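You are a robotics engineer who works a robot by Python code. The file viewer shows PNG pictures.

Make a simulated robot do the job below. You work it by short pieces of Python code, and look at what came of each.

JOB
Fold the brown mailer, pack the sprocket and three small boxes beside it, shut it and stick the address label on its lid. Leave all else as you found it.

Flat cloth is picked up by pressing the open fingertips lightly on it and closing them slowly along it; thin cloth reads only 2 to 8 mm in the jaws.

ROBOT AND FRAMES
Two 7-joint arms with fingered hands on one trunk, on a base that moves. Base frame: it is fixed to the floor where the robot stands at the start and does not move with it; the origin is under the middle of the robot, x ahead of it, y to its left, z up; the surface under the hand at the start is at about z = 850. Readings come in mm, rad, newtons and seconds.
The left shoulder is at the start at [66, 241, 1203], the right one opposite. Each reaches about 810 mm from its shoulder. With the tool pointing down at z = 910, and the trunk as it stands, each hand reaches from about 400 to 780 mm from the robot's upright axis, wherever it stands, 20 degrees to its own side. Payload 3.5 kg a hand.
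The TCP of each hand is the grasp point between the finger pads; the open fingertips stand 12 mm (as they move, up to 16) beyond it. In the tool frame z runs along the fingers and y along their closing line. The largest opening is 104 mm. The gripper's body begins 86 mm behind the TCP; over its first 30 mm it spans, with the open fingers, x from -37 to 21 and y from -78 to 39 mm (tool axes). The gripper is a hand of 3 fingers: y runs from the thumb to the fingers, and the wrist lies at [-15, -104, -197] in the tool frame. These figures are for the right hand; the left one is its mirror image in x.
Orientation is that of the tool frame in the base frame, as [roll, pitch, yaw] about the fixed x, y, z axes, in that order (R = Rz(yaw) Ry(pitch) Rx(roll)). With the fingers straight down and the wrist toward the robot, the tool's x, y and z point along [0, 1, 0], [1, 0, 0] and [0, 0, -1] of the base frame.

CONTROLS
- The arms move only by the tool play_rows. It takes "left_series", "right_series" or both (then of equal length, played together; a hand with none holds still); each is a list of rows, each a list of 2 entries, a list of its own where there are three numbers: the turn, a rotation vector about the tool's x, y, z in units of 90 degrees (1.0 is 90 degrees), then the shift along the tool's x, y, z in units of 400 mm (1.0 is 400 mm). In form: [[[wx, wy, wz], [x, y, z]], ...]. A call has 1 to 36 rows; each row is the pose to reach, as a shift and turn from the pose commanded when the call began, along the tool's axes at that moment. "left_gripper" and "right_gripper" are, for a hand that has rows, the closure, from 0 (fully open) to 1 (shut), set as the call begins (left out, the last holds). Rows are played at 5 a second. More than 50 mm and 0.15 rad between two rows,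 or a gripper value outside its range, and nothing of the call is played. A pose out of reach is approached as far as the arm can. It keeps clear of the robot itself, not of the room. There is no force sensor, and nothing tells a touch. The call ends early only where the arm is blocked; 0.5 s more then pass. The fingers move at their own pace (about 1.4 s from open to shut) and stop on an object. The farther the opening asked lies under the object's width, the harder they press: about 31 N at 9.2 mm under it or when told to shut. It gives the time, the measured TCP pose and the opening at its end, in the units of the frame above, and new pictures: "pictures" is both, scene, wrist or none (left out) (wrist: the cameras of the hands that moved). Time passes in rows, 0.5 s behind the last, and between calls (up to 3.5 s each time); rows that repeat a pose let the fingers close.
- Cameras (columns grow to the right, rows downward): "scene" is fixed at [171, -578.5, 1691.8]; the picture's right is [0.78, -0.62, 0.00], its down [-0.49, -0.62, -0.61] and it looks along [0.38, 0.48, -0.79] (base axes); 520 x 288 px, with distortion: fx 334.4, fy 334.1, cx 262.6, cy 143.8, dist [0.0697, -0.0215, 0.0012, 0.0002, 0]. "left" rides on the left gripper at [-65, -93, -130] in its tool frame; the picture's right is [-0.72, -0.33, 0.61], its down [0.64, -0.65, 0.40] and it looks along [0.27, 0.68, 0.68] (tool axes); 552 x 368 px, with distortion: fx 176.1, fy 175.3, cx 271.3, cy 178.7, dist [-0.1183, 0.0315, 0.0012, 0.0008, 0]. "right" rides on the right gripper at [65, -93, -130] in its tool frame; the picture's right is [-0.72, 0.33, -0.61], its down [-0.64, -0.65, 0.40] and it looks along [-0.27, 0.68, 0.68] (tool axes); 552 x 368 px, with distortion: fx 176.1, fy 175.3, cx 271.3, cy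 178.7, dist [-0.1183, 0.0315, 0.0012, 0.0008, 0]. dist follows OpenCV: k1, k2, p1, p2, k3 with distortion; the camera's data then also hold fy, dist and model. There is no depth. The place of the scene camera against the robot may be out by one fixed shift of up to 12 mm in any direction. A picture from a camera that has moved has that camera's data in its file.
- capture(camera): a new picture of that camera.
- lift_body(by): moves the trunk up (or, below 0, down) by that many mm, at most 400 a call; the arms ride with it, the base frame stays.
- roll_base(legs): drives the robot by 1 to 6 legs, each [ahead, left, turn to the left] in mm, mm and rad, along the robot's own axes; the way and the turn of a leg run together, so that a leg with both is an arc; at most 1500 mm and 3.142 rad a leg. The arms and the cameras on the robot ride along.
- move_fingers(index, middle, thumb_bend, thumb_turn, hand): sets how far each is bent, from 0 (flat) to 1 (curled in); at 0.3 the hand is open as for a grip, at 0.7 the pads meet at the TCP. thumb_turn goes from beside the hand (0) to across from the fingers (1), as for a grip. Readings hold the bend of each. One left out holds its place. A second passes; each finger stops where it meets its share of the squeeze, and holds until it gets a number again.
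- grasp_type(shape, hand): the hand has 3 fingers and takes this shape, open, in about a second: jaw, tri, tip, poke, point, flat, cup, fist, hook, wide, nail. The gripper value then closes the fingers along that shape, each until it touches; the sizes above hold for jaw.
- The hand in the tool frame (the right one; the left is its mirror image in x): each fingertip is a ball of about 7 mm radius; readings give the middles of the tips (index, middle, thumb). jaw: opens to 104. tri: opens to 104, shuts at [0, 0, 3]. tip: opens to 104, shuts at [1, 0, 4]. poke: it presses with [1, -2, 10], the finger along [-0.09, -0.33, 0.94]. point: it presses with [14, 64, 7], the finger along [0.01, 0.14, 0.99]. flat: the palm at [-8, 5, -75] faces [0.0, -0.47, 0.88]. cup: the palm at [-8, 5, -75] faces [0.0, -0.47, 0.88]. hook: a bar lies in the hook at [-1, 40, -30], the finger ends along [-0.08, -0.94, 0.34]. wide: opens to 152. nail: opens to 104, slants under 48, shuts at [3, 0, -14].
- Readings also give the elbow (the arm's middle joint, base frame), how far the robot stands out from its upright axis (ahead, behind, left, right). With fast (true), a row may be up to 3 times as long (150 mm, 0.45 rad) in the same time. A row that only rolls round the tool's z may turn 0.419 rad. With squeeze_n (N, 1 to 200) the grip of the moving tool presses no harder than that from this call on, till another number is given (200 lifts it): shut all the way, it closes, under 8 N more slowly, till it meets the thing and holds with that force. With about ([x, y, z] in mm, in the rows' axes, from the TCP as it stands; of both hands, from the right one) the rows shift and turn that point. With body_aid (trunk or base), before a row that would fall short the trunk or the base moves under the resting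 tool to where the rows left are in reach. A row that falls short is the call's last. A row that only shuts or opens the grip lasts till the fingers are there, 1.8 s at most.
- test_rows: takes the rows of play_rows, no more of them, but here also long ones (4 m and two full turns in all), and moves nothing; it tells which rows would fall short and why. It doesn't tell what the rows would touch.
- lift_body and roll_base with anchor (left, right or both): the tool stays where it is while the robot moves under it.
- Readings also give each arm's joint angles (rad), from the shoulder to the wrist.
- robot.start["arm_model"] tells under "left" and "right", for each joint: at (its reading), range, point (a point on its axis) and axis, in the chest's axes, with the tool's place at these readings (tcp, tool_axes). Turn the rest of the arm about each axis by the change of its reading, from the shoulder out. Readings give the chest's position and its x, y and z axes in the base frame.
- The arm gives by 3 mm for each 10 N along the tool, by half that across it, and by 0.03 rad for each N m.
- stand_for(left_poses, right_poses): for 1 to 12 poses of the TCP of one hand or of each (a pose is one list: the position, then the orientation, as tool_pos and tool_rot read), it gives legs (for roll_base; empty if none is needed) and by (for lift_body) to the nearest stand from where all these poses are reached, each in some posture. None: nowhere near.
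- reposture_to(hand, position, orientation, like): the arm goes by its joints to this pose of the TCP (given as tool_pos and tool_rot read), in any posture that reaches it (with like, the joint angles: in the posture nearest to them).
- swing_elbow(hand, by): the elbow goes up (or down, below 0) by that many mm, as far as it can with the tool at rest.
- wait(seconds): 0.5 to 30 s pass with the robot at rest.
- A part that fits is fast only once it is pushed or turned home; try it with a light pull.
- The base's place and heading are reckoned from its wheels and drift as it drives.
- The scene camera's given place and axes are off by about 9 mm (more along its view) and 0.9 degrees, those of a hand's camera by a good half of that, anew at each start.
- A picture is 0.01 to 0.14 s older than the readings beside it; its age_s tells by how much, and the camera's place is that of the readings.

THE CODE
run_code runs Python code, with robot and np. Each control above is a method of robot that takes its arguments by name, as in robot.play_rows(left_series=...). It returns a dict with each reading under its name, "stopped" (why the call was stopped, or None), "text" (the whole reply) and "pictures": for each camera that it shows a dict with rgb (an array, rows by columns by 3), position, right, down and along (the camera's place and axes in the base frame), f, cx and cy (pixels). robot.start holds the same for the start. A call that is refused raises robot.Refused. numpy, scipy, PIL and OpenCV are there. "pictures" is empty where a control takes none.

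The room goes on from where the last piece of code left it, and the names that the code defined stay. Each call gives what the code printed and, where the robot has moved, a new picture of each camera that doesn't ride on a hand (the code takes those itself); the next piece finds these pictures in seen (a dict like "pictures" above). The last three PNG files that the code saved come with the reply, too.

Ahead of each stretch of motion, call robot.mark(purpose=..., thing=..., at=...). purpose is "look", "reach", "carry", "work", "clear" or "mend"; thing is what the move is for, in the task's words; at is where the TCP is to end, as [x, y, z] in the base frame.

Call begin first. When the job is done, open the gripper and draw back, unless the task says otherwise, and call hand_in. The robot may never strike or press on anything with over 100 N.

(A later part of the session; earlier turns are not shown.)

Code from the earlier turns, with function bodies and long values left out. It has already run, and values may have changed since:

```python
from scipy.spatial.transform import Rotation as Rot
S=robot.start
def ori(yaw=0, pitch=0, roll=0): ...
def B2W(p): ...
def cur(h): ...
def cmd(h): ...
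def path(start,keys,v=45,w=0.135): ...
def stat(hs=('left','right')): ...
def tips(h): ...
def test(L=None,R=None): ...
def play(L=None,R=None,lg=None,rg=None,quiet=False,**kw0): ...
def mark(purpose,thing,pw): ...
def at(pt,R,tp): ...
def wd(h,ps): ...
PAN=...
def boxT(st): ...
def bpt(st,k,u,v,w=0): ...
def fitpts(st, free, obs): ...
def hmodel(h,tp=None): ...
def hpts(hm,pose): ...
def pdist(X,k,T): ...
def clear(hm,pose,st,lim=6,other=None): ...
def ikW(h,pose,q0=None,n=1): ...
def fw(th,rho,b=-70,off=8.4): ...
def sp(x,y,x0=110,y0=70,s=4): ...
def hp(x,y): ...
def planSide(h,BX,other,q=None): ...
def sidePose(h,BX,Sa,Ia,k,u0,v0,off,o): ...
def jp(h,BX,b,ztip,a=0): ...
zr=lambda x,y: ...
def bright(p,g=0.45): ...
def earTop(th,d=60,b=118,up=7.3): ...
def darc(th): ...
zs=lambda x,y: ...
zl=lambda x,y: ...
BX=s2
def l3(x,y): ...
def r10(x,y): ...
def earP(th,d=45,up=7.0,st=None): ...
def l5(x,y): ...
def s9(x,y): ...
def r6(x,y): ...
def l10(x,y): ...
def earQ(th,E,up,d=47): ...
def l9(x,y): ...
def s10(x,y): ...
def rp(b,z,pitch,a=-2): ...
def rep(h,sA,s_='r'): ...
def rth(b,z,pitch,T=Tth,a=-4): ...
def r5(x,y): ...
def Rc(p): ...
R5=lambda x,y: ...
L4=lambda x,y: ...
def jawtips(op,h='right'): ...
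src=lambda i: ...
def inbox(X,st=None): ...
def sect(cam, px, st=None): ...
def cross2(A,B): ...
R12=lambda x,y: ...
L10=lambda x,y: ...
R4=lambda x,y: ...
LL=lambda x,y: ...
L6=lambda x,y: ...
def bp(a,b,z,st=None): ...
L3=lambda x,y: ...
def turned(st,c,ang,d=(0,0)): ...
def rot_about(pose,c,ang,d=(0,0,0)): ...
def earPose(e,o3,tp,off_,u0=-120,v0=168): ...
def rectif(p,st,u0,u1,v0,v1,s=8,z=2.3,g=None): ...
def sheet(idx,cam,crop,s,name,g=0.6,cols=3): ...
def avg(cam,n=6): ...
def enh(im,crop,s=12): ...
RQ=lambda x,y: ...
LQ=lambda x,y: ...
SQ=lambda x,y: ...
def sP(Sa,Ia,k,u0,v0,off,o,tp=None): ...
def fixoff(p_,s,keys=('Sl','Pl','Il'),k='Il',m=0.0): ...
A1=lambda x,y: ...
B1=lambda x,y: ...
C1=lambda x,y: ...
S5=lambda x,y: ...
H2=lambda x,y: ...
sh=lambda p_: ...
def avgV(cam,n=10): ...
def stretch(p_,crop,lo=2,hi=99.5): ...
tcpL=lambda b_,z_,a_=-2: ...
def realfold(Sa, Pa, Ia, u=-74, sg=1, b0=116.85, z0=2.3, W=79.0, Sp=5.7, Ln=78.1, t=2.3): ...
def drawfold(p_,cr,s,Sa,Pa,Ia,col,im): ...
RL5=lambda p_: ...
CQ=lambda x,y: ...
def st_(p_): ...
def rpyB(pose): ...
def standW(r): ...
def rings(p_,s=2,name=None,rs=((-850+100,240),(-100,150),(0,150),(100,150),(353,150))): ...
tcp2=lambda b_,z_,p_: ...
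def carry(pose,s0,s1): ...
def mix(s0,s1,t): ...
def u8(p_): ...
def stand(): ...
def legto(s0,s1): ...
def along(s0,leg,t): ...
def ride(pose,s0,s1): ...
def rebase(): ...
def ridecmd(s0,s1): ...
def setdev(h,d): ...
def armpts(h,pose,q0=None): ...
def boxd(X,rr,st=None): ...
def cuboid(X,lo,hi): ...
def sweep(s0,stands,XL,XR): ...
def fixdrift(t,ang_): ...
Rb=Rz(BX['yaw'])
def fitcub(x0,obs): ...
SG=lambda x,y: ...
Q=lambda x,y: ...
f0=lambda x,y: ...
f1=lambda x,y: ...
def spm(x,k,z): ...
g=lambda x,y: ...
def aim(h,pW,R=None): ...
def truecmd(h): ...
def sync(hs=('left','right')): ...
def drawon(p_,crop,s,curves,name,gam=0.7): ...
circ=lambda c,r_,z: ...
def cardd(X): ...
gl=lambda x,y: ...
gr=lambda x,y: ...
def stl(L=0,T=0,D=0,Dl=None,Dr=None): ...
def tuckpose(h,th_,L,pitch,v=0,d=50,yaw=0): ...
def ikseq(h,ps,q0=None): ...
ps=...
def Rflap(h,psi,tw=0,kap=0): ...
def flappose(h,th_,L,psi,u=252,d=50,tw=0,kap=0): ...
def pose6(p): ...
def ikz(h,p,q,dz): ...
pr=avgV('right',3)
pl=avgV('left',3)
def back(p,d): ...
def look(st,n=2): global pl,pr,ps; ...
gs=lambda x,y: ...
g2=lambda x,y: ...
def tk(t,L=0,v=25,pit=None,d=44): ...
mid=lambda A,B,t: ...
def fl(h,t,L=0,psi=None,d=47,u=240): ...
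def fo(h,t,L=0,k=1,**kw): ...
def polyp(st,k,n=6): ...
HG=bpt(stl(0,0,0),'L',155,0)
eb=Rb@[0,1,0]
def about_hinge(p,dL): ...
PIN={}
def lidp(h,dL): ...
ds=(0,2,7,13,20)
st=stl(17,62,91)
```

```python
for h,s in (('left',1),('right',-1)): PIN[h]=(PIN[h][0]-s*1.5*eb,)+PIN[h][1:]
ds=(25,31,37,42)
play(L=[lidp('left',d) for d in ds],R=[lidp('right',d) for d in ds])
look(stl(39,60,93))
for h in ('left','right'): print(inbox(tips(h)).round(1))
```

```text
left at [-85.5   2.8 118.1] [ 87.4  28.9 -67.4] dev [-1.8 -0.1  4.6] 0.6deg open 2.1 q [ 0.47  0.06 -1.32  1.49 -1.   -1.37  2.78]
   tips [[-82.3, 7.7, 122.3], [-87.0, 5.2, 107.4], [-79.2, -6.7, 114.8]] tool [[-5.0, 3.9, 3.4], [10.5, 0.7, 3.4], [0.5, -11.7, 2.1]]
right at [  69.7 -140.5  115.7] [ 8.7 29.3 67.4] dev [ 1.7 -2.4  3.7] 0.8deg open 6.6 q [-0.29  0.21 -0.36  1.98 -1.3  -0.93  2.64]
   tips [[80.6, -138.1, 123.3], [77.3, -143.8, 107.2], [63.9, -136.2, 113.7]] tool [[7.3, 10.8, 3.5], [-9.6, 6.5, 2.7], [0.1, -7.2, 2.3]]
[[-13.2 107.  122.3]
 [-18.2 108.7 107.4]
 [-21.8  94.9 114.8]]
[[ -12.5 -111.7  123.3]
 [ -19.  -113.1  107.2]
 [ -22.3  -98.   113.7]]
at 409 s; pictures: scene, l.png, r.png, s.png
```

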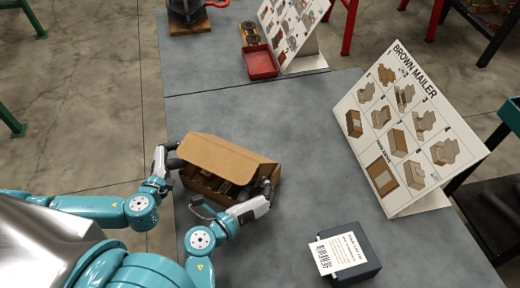

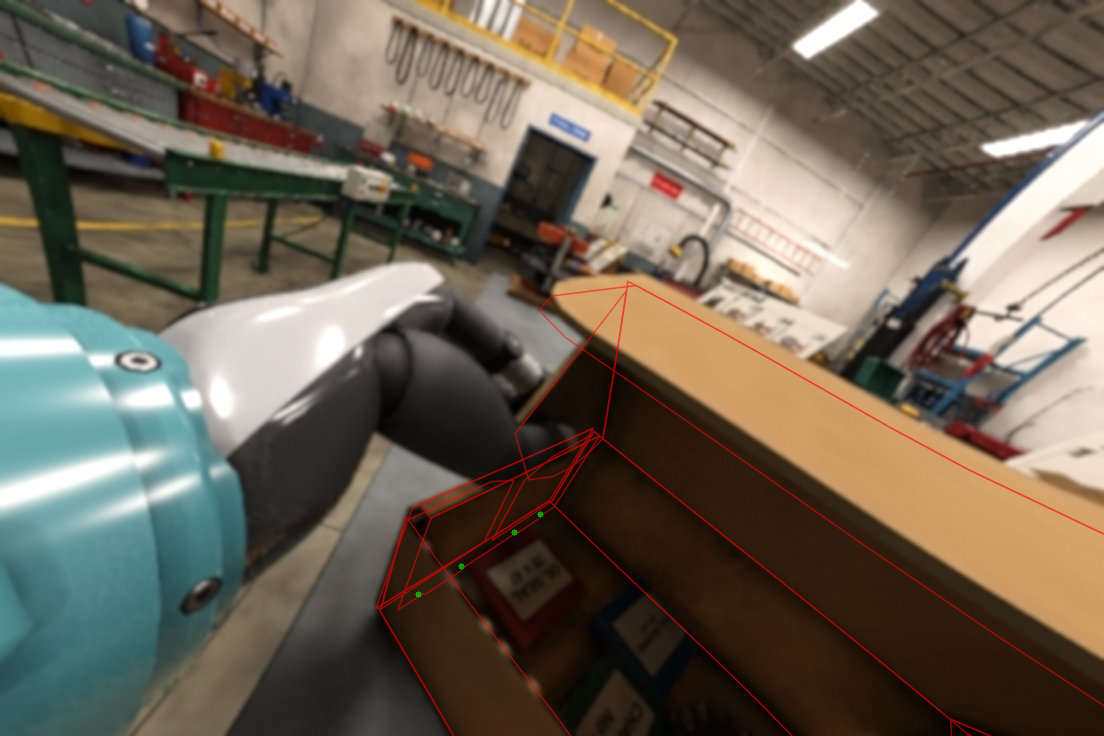

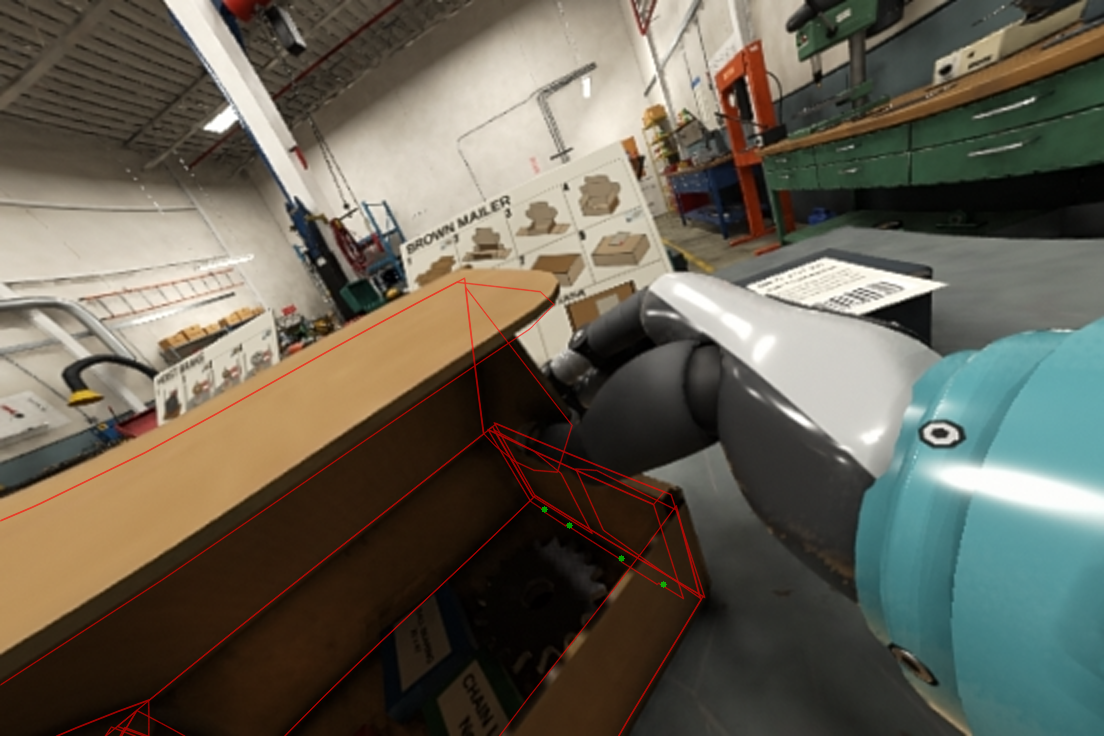

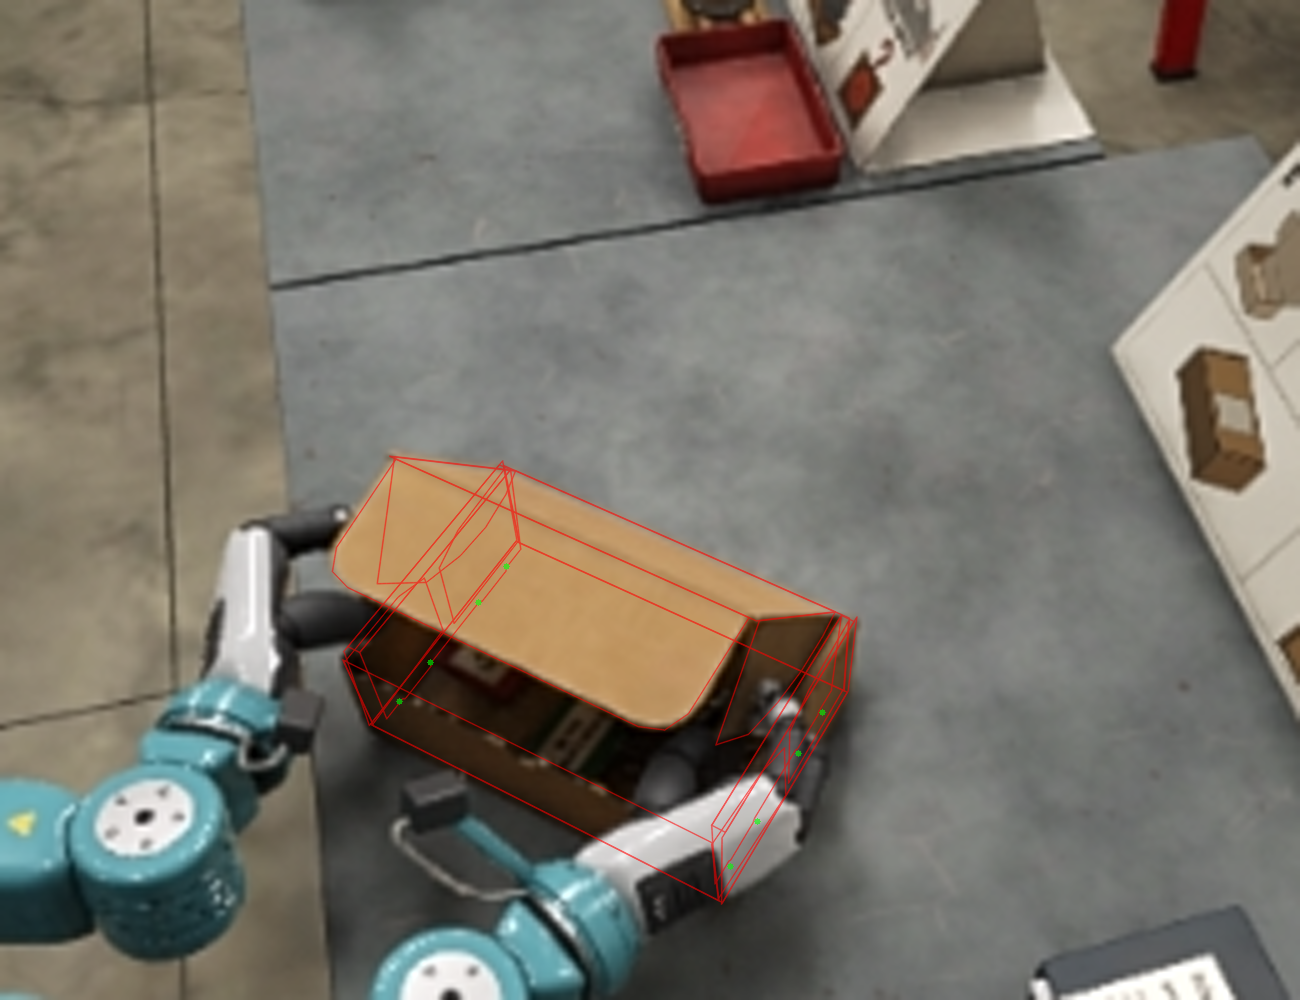

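```python
sync(); 
PAN['T']=(PAN['T'][0],PAN['T'][1],PAN['T'][2],[(302,-103),(302,103),(361,101),(372,95),(376,83),(376,-83),(372,-95),(361,-101)])
st=stl(39,58,93)
RLt=Rb@ori(-12,8,0); thbL=np.array([0,-8,3.])
def ltop(L,lift=0,u=278,v=35): return at(bpt(stl(L,60,90),'L',u,v,-8.3-lift),RLt,thbL)
p0,R0=cmd('left'); ea=Rb@[1,0,0]
Lp=path((p0,R0),[(p0-22*ea+[0,0,3],R0,22),(p0-50*ea+8*eb+[0,0,5],R0,30),(bp(-78,165,135),R0,42),(bp(-62,190,185),mid(R0,RLt,.25),45),(bp(-30,150,228),mid(R0,RLt,.65),45),(bp(2,75,226),RLt,42),ltop(39,16)+(36,)],w=0.14)
hl=hmodel('left',jawtips(26,'left')); hr=hmodel('right'); ql=np.array(S['left_joint angles'])
for l_ in Lp:
    el,ql,_=ikW('left',l_,ql); print(inbox(l_[0]).round(),wd('left',[l_]),ql.round(1),clear(hl,l_,st,lim=14,other=(hr,cur('right'))))
for L in (39,55,70,90): print(L,inbox(ltop(L)[0]).round(),clear(hmodel('left',jawtips(0,'left')),ltop(L),stl(L,60 if L<50 else 100,90),lim=8))
test(L=Lp+[ltop(L) for L in (39,55,70,90)])
```

```text
[-29. 105. 115.] [460] [ 0.5  0.1 -1.3  1.5 -1.  -1.4  2.8] {'idx-Dl': 10, 'idxTip-Dl': 6, 'midTip-Dl': 12, 'thb-Dl': 11, 'thbTip-Dl': 10}
[-40. 105. 117.] [453] [ 0.4  0.1 -1.3  1.6 -1.  -1.4  2.8] {'idx-Dl': 10, 'idxTip-Dl': 7, 'midTip-Dl': 13, 'thb-Dl': 12, 'thbTip-Dl': 10}
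[-68. 113. 119.] [433] [ 0.4  0.1 -1.4  1.7 -1.1 -1.5  2.7] {}
[-73. 139. 127.] [412] [ 0.4  0.2 -1.4  1.8 -1.  -1.4  2.7] {}
[-78. 165. 135.] [392] [ 0.4  0.3 -1.3  1.9 -1.  -1.4  2.7] {}
[-73. 173. 152.] [367] [ 0.4  0.4 -1.3  2.  -0.9 -1.4  2.5] {}
[-67. 182. 168.] [345] [ 0.5  0.5 -1.3  2.1 -0.8 -1.4  2.4] {}
[-62. 190. 185.] [326] [ 0.6  0.5 -1.3  2.2 -0.6 -1.4  2.2] {}
[-56. 182. 194.] [321] [ 0.7  0.5 -1.3  2.2 -0.5 -1.4  2.1] {}
[-49. 174. 202.] [319] [ 0.7  0.5 -1.3  2.2 -0.3 -1.4  2. ] {}
[-43. 166. 211.] [320] [ 0.8  0.5 -1.3  2.2 -0.2 -1.4  1.8] {}
[-36. 158. 219.] [325] [ 0.9  0.5 -1.3  2.2 -0.  -1.4  1.7] {}
[-30. 150. 228.] [334] [ 1.   0.5 -1.3  2.1  0.1 -1.4  1.6] {}
[-24. 135. 228.] [349] [ 1.1  0.4 -1.3  2.1  0.2 -1.4  1.5] {}
[-17. 120. 227.] [367] [ 1.1  0.3 -1.3  2.   0.3 -1.4  1.4] {}
[-11. 105. 227.] [386] [ 1.2  0.3 -1.3  1.9  0.4 -1.4  1.3] {}
[ -4.  90. 226.] [406] [ 1.2  0.2 -1.4  1.8  0.5 -1.4  1.2] {}
[  2.  75. 226.] [429] [ 1.3  0.1 -1.4  1.7  0.6 -1.4  1.1] {}
[ 12.  54. 210.] [449] [ 1.3  0.1 -1.4  1.6  0.5 -1.3  1.1] {'thb-L': 8, 'thbTip-L': 8, 'thb-T': 8, 'thbTip-T': 8}
[ 22.  33. 194.] [470] [ 1.3 -0.  -1.4  1.5  0.5 -1.3  1.1] {'thb-L': 3, 'thbTip-L': 5, 'thb-T': 3, 'thbTip-T': 13}
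39 [ 10.  33. 183.] {'thb-L': -4, 'thbTip-L': 0, 'thb-T': -3}
55 [-15.  33. 159.] {'thb-L': 0, 'thbTip-L': 0, 'thb-T': 2}
70 [-31.  33. 132.] {'idxTip-L': 5, 'midTip-L': 6, 'thb-L': 2, 'thbTip-L': 0, 'thb-T': 8}
90 [-41.  33.  90.] {'idx-L': 3, 'idxTip-L': 1, 'mid-L': 2, 'midTip-L': 1, 'thb-L': 3, 'thbTip-L': 0}
24 rows: every row is in reach
left fingertips at the last pose, as now bent (base frame): [[383.0, -109.0, 936.0], [376.0, -94.0, 937.0], [366.0, -107.0, 936.0]]
at 409 s; pictures: scene
```

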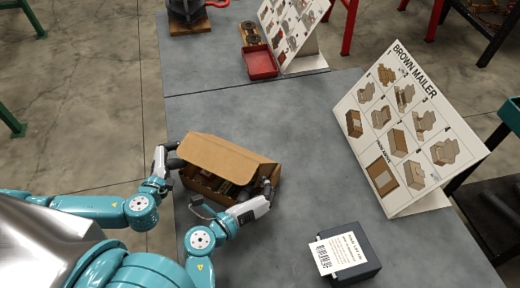

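```python
RLt=Rb@ori(-12,0,0)
def ltop(L,lift=0,u=288,v=35): return at(bpt(stl(L,60,90),'L',u,v,-8.3-lift),RLt,thbL)
for L in (39,55): print(L,inbox(ltop(L)[0]).round(),clear(hmodel('left',jawtips(0,'left')),ltop(L),stl(L,60 if L<50 else 100,90),lim=8))
Lp1=path((p0,R0),[(p0,R0),(p0-22*ea+[0,0,3],R0,22),(p0-50*ea+8*eb+[0,0,5],R0,30),(bp(-78,160,135),R0,46)])
Lp2=path(Lp1[-1],[(bp(-62,185,185),mid(R0,RLt,.25),45),(bp(-30,150,228),mid(R0,RLt,.65),45),(bp(-2,75,230),RLt,42),ltop(39,14)+(36,)],w=0.145)
mark('clear','mailer (dust flaps)',Lp1[-1][0])
play(L=Lp1,lg=0.76,quiet=True)
mark('reach','mailer (lid)',ltop(39)[0])
play(L=Lp2,lg=1.0,squeeze_n=13)
stat(['right']); look(stl(39,58,90))
```

```text
39 [  4.  33. 190.] {'thb-L': -1, 'thbTip-L': 0, 'thb-T': -1, 'thbTip-T': 8}
55 [-23.  33. 164.] {'idxTip-L': 6, 'thb-L': 1, 'thbTip-L': 0, 'thb-T': 3, 'thbTip-T': 8}
left at [ -7.7 -22.5 200.4] [35.9 -0.3  0.1] dev [ 1.3 -1.6  1.6] 0.3deg open 0.0 q [ 1.35 -0.06 -1.44  1.38  0.73 -1.31  1.03]
   tips [[-1.1, -28.1, 195.9], [-14.0, -12.5, 198.3], [-10.6, -25.2, 198.8]] tool [[-8.4, 2.1, 4.5], [11.7, 0.8, 2.1], [-0.5, -3.9, 1.6]]
right at [  67.2 -138.3  113. ] [ 8.3 28.4 67.3] dev [-0.1  0.2  1. ] 0.3deg open 5.2 q [-0.29  0.21 -0.36  1.99 -1.3  -0.93  2.64]
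   tips [[76.7, -135.9, 119.3], [73.9, -140.9, 103.2], [60.5, -133.7, 112.3]] tool [[6.2, 9.2, 3.3], [-10.4, 5.2, 3.4], [1.5, -7.9, 1.9]]
at 415 s; pictures: scene, l.png, r.png, s.png
```

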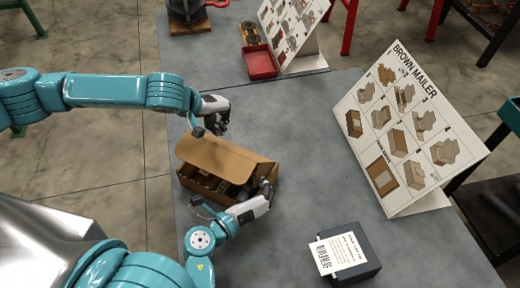

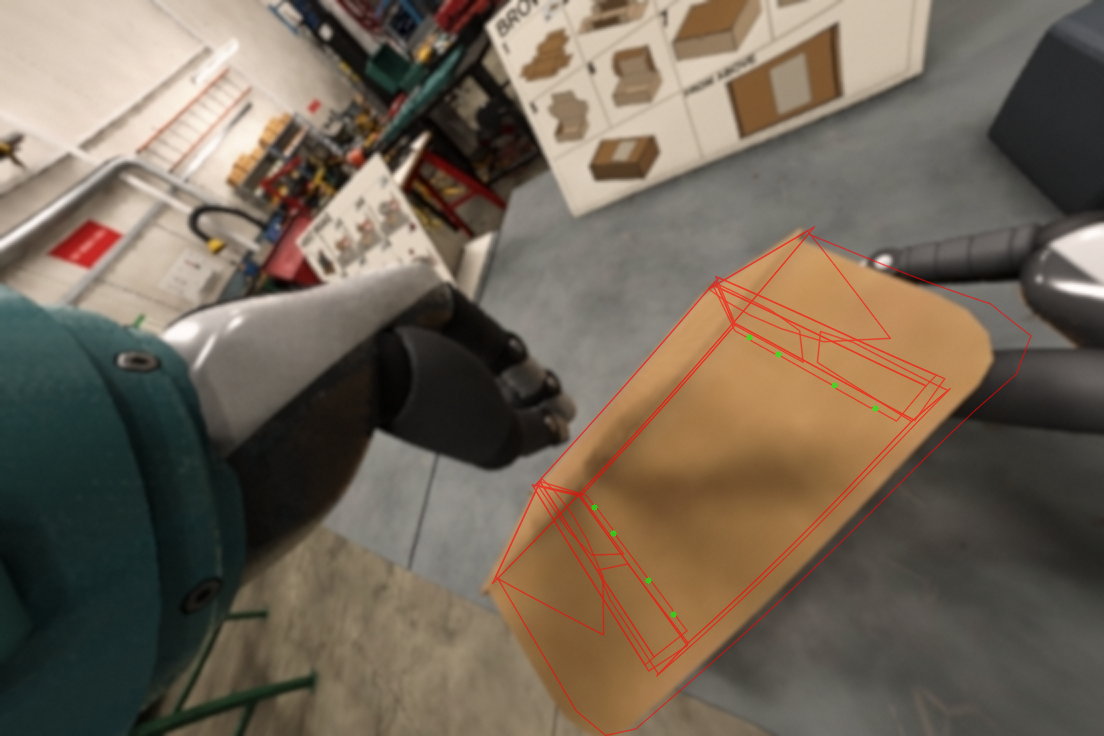

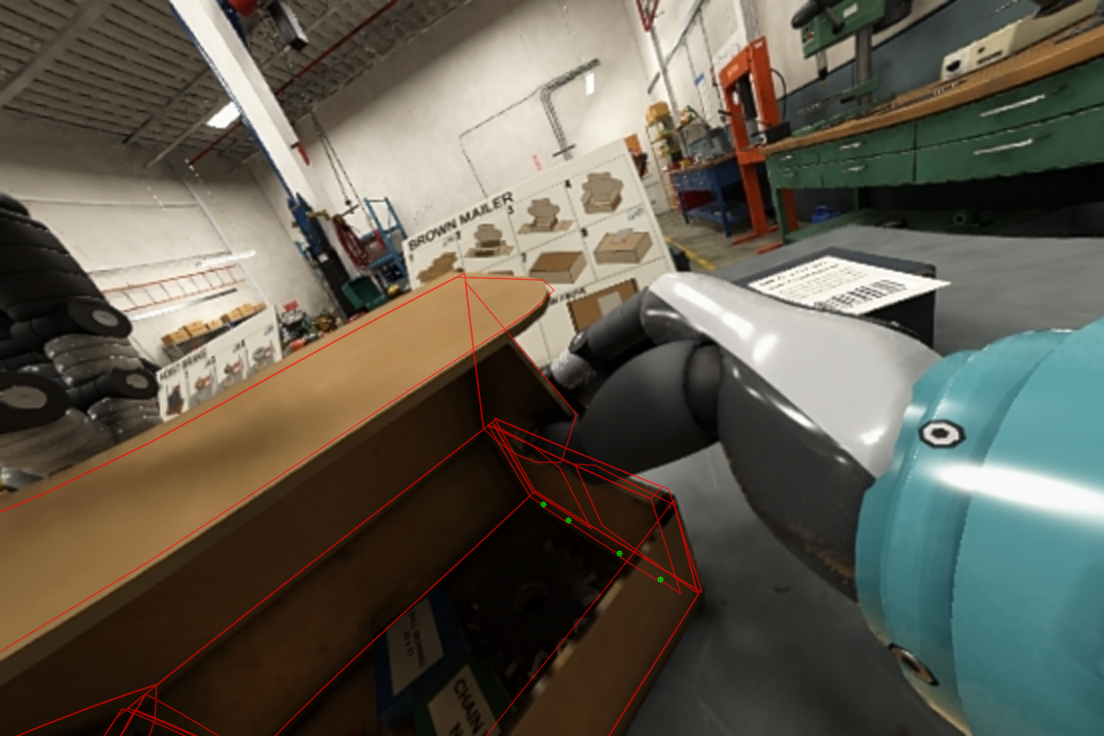

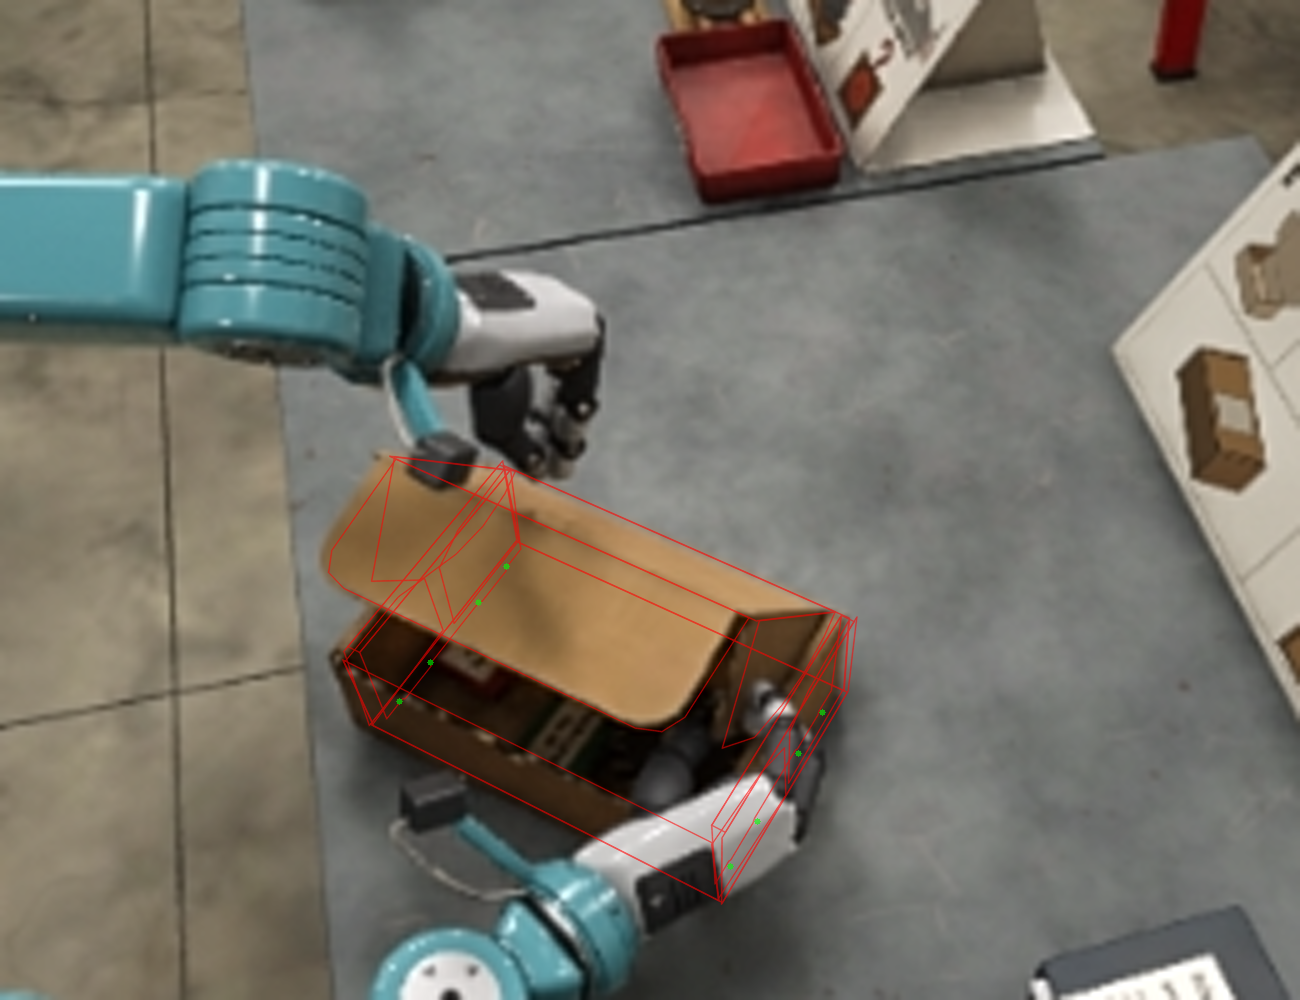

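```python
st=fitpts(stl(39,58,90),['a','b','yaw','L'],[(ps,'F',-154.6,115.8,gs(336,660)),(ps,'F',-76.5,115.8,gs(362,725)),(ps,'L',302,107,gs(379,458)),(ps,'L',302,-107,gs(744,615)),(ps,'L',155,-107,gs(828,610)),(pl,'L',302,107,g2(486,588)),(pl,'L',302,-107,g2(801,232)),(pr,'F',-76.5,-115.8,g2(702,596))])
st['T']=61; look(st)
```

```text
{'a': 1.9, 'b': -53.0, 'yaw': 48.7, 'L': 37.7} res [-0.2  0.5  0.8  0.7  0.7 -1.2  1.6 -0.5 -0.1 -0.1 -0.2  0.9  1.7 -1.7 -2.9  1.8]
at 415 s; pictures: l.png, r.png, s.png
```

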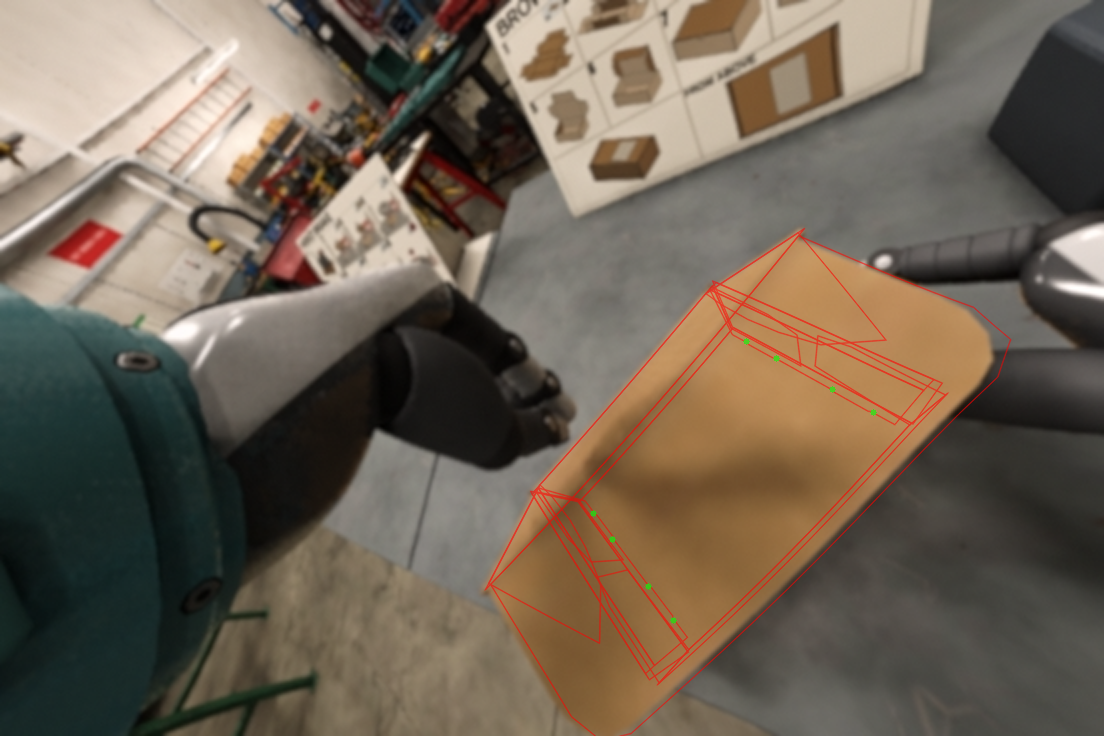

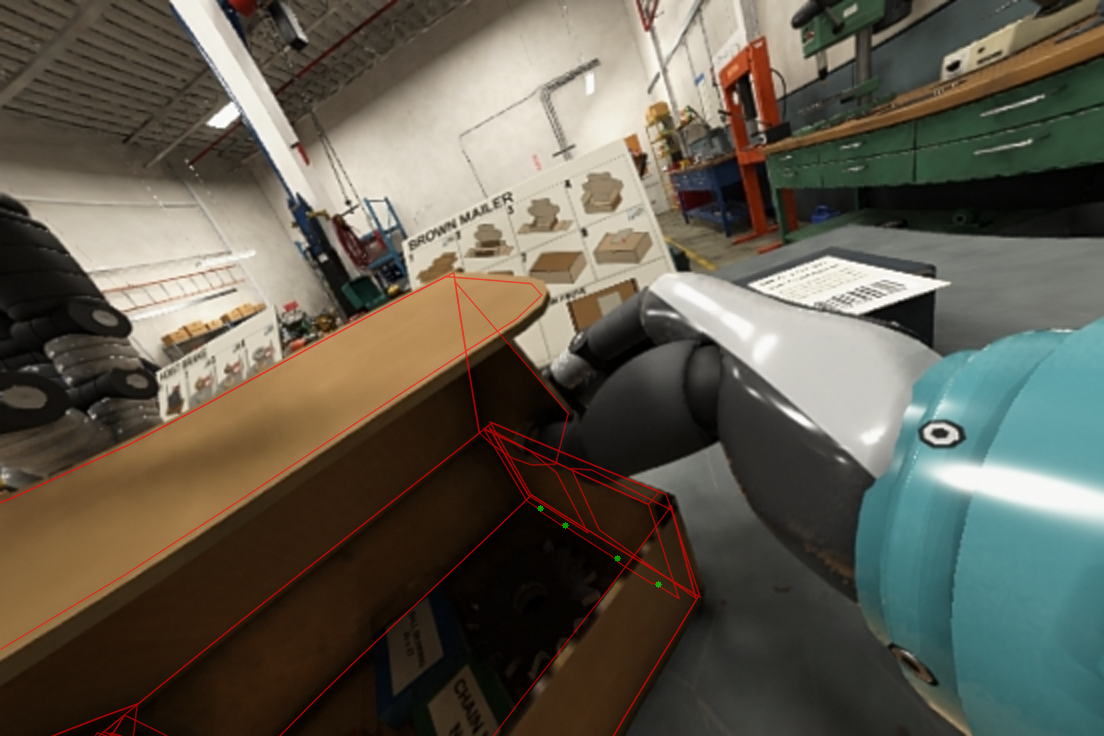

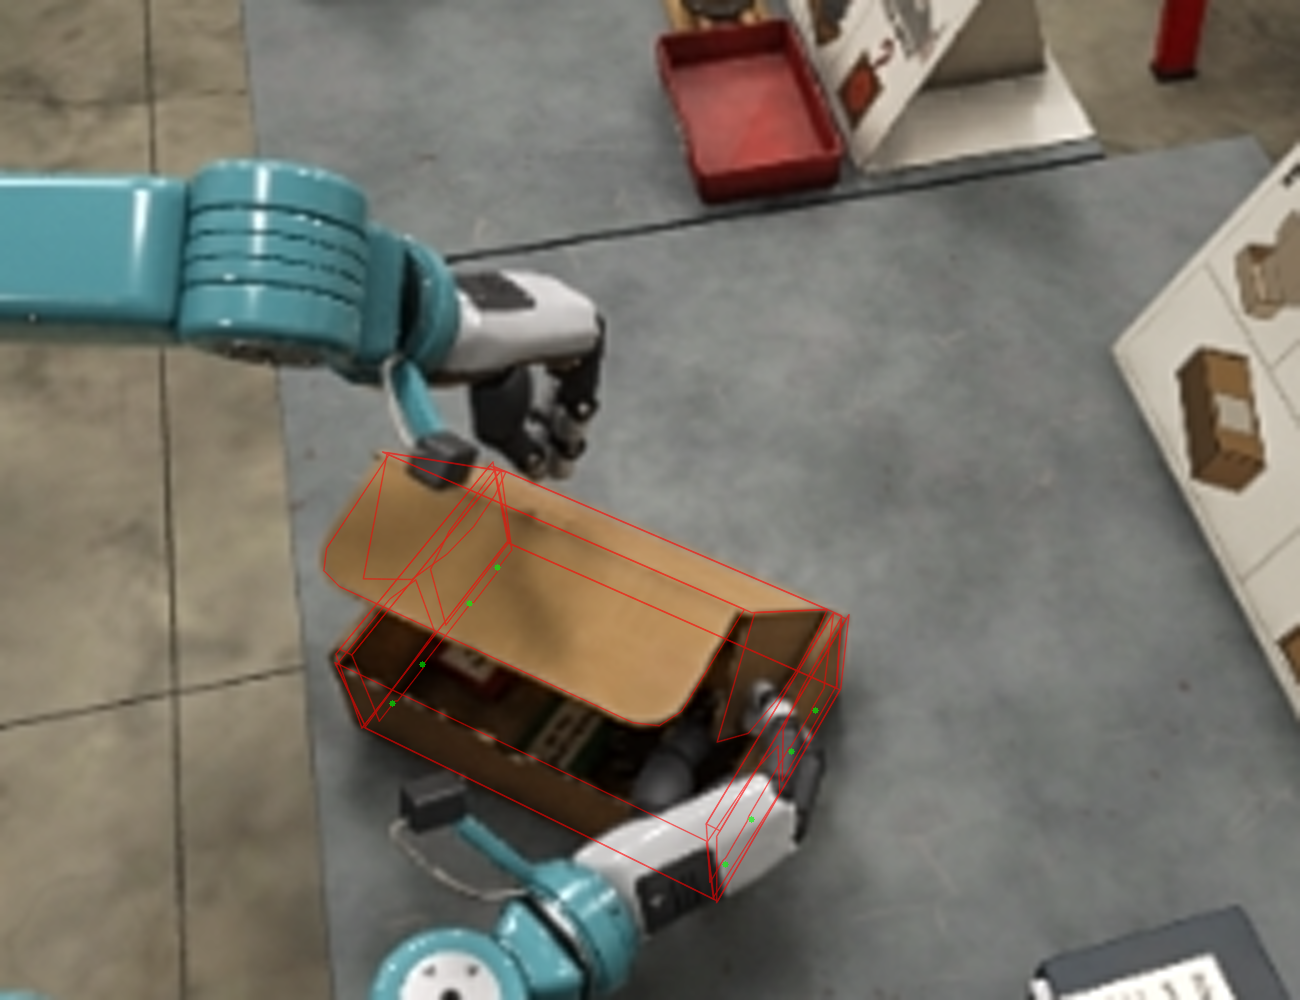

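```python
BX.update(a=2.3,b=-52.5,yaw=48.4)
PAN['T']=(PAN['T'][0],PAN['T'][1],PAN['T'][2],[(302,-103),(302,103),(360,101),(371,95),(375,83),(375,-83),(371,-95),(360,-101)])
def touch(hm,R_,st,k,u,v,lift=0,tp=(0,0,3)):
    T=boxT(st); n=-T[k][0][:,2]; c=bpt(st,k,u,v)-R_@np.array(tp,float)
    for s in np.arange(45,0,-0.25):
        X=hpts(hm,(c+n*s,R_)); d=pdist(X,k,T)-hm[2]
        if d.min()<=0: break
    i=d.argmin(); loc_=(X[i]-T[k][1])@T[k][0]
    return (c+n*(s+lift),R_),hm[0][i],loc_.round()
shutL=np.array(S['left_fingertips']); shutR=shutL*[-1,1,1]
hLs=hmodel('left',shutL); hRs=hmodel('right',shutR)
for L in (39,50,60,70,80,90):
    p,n_,l_=touch(hLs,RLt,stl(L,61,90),'L',284,35); print('lid',L,inbox(p[0]).round(),n_,l_)
RRt=Rflap('right',52,25,28)
q=np.array(S['right_joint angles'])
for L,T_ in ((54,61),(54,75),(54,90),(54,104),(61,104),(68,104),(71,100)):
    p,n_,l_=touch(hRs,RRt,stl(L,T_,90),'T',336,-35); e,q,el=ikW('right',p,q)
    pl_=touch(hLs,RLt,stl(L,T_,90),'L',284,35)[0]
    print('tuck',L,T_,inbox(p[0]).round(),n_,l_,'tip',inbox(bpt(stl(L,T_,90),'T',375,0,-1.1)).round(),q.round(2),wd('right',[p]),clear(hRs,p,stl(L,T_,90),lim=15,other=(hLs,pl_)))
print(inbox(bpt(BX,'F',-154.6,0,1.1)).round(1))
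```

```text
lid 39 [  2.  35. 189.] thb [303.  37.  -9.]
lid 50 [-19.  35. 171.] thbTip [288.  35.  -8.]
lid 60 [-33.  35. 153.] idxTip [283.  26.  -8.]
lid 70 [-44.  35. 133.] idxTip [283.  26.  -8.]
lid 80 [-51.  35. 112.] idxTip [284.  26.  -8.]
lid 90 [-54.  35.  90.] idxTip [284.  26.  -8.]
tuck 54 61 [-85. -37. 164.] midTip [341. -43.  -8.] tip [-111.    0.  133.] [-0.41  0.39 -0.5   2.32 -1.11 -0.84  2.17] [285] {'idx-T': 14, 'idxTip-T': 12, 'mid-T': 1, 'midTip-T': 0, 'thb-T': 11, 'thbTip-T': 8}
tuck 54 75 [-82. -37. 154.] midTip [343. -43.  -8.] tip [-102.    0.  118.] [-0.41  0.38 -0.49  2.28 -1.13 -0.82  2.21] [295] {'idx-T': 10, 'idxTip-T': 9, 'mid-T': 0, 'midTip-T': 0, 'thb-T': 11, 'thbTip-T': 8}
tuck 54 90 [-79. -37. 146.] mid [333. -55.  -9.] tip [-88.   0. 105.] [-0.4   0.38 -0.49  2.25 -1.14 -0.8   2.24] [304] {'idx-T': 8, 'idxTip-T': 7, 'mid-T': 0, 'midTip-T': 2, 'thb-T': 13, 'thbTip-T': 9}
tuck 54 104 [-74. -37. 139.] mid [335. -55.  -9.] tip [-72.   0.  96.] [-0.38  0.37 -0.48  2.21 -1.15 -0.79  2.26] [312] {'idx-L': 13, 'idx-T': 6, 'idxTip-T': 6, 'mid-T': 0, 'midTip-T': 5, 'thb-T': 15, 'thbTip-T': 10}
tuck 61 104 [-80. -37. 121.] mid [335. -55.  -8.] tip [-73.  -0.  78.] [-0.41  0.36 -0.48  2.15 -1.24 -0.76  2.35] [326] {'idx-L': 11, 'mid-L': 14, 'idx-T': 4, 'idxTip-T': 5, 'mid-T': 0, 'midTip-T': 6, 'thb-T': 15, 'thbTip-T': 10}
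tuck 68 104 [-83. -37. 102.] mid [336. -55.  -8.] tip [-72.  -0.  60.] [-0.41  0.35 -0.49  2.09 -1.32 -0.73  2.44] [342] {'mid-F': 6, 'midTip-F': 4, 'thb-F': 14, 'thbTip-F': 13, 'idx-L': 8, 'mid-L': 14, 'idx-T': 2, 'idxTip-T': 4, 'mid-T': 0, 'midTip-T': 7, 'thb-T': 15, 'thbTip-T': 10}
tuck 71 100 [-86. -37.  95.] mid [336. -55.  -8.] tip [-76.   0.  53.] [-0.42  0.34 -0.49  2.07 -1.36 -0.73  2.48] [347] {'idxTip-F': 13, 'mid-F': 0, 'midTip-F': -1, 'thb-F': 10, 'thbTip-F': 7, 'idx-L': 8, 'mid-L': 14, 'idx-T': 2, 'idxTip-T': 4, 'mid-T': 0, 'midTip-T': 7, 'thb-T': 15, 'thbTip-T': 10}
[-80.7  -0.   79.1]
at 415 s; pictures: none, as the robot has not moved
```

```python
sync()
LT=lambda L,lift=0,u=284: touch(hLs,RLt,stl(L,61,90),'L',u,35,lift)[0]
RT_=lambda L,T_,lift=0,u=342: touch(hRs,RRt,stl(L,T_,90),'T',u,-30,lift)[0]
mark('work','mailer (lid)',LT(54)[0])
play(L=[LT(39,5),LT(40)])
p0,R0=cmd('right')
Rp1=path((p0,R0),[(p0,R0),(p0-22*ea+[0,0,2],R0,22),(p0-48*ea-8*eb+[0,0,4],R0,30),(bp(-72,-160,130),mid(R0,RRt,.3),48)])
Rp2=path(Rp1[-1],[(bp(-72,-172,172),mid(R0,RRt,.7),45),(bp(-85,-120,196),RRt,45),RT_(54,61,18)+(40,),RT_(54,61,5)+(14,)])
hr=hmodel('right',jawtips(26)); qr=np.array(S['right_joint angles']); Ls=[40]*len(Rp1)+list(np.interp(np.arange(1,len(Rp2)+1),[0,4],[40,54]))
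for r_,L in zip(Rp1+Rp2,Ls):
    _,qr,el=ikW('right',r_,qr); print(inbox(r_[0]).round(),wd('right',[r_]),qr.round(1),inbox(B2W(el)).round(),L,clear(hr if L==40 else hRs,r_,stl(L,62,90),lim=12,other=(hLs,LT(L))))
test(R=Rp1+Rp2)
play(R=Rp1,rg=0.76)
look(stl(40,61,90))
```

```text
left at [-23.1 -30.4 189.2] [35.9  0.  -0.1] dev [ 1.  -0.8  1.4] 0.2deg open 0.0 q [ 1.34 -0.   -1.48  1.47  0.71 -1.3   1.1 ]
   tips [[-16.5, -36.0, 184.7], [-29.3, -20.5, 187.1], [-26.0, -33.1, 187.6]] tool [[-8.4, 2.1, 4.5], [11.7, 0.8, 2.1], [-0.5, -3.9, 1.6]]
[ -21. -106.  112.] [368] [-0.3  0.2 -0.4  2.  -1.3 -0.9  2.6] [-469. -239.  173.] 40 {'idx-Dr': 9, 'idxTip-Dr': 6, 'midTip-Dr': 11, 'thb-Dr': 11}
[ -32. -106.  113.] [362] [-0.3  0.2 -0.4  2.  -1.3 -0.9  2.7] [-478. -241.  175.] 40 {'idx-Dr': 9, 'idxTip-Dr': 6, 'midTip-Dr': 11}
[ -43. -106.  114.] [357] [-0.4  0.2 -0.4  2.  -1.3 -0.9  2.7] [-487. -243.  178.] 40 {'idx-Dr': 9, 'idxTip-Dr': 5, 'midTip-Dr': 11}
[ -69. -114.  116.] [343] [-0.4  0.2 -0.4  2.1 -1.4 -1.   2.7] [-509. -255.  189.] 40 {}
[ -71. -137.  123.] [329] [-0.5  0.3 -0.3  2.1 -1.3 -0.9  2.7] [-512. -288.  202.] 40 {}
[ -72. -160.  130.] [317] [-0.6  0.4 -0.3  2.2 -1.2 -0.8  2.7] [-513. -321.  220.] 40 {}
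[ -72. -166.  151.] [296] [-0.6  0.6 -0.2  2.3 -1.1 -0.8  2.6] [-508. -349.  238.] 43.5 {}
[ -72. -172.  172.] [276] [-0.6  0.7 -0.1  2.4 -1.  -0.8  2.6] [-500. -378.  261.] 47.0 {}
[ -79. -146.  184.] [260] [-0.6  0.7 -0.2  2.4 -1.  -0.8  2.5] [-492. -380.  259.] 50.5 {}
[ -85. -120.  196.] [245] [-0.6  0.7 -0.3  2.5 -0.9 -0.9  2.3] [-482. -381.  256.] 54.0 {}
[-89. -91. 190.] [251] [-0.5  0.6 -0.4  2.5 -1.  -0.9  2.3] [-481. -356.  233.] 54.0 {}
[-94. -61. 184.] [260] [-0.4  0.5 -0.5  2.4 -1.1 -0.9  2.2] [-482. -329.  214.] 54.0 {}
[-98. -32. 178.] [272] [-0.4  0.4 -0.6  2.4 -1.1 -0.9  2.2] [-483. -301.  199.] 54.0 {}
[-92. -32. 166.] [285] [-0.4  0.4 -0.6  2.3 -1.1 -0.9  2.2] [-480. -300.  197.] 54.0 {'mid-T': 6, 'midTip-T': 6}
14 rows: every row is in reach
right fingertips at the last pose, as now bent (base frame): [[363.0, -179.0, 1023.0], [362.0, -188.0, 1007.0], [349.0, -178.0, 1014.0]]
right at [  73.5 -209.9  129.2] [18.5 31.5 63.9] dev [-0.7  2.7 -0.8] 0.6deg open 23.1 q [-0.55  0.45 -0.26  2.19 -1.24 -0.84  2.7 ]
   tips [[91.7, -207.0, 137.7], [93.4, -214.1, 122.8], [55.1, -202.6, 123.0]] tool [[6.3, 18.9, 4.0], [-10.3, 18.3, 3.7], [0.0, -20.3, 4.2]]
at 419 s; pictures: scene, l.png, r.png, s.png
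```

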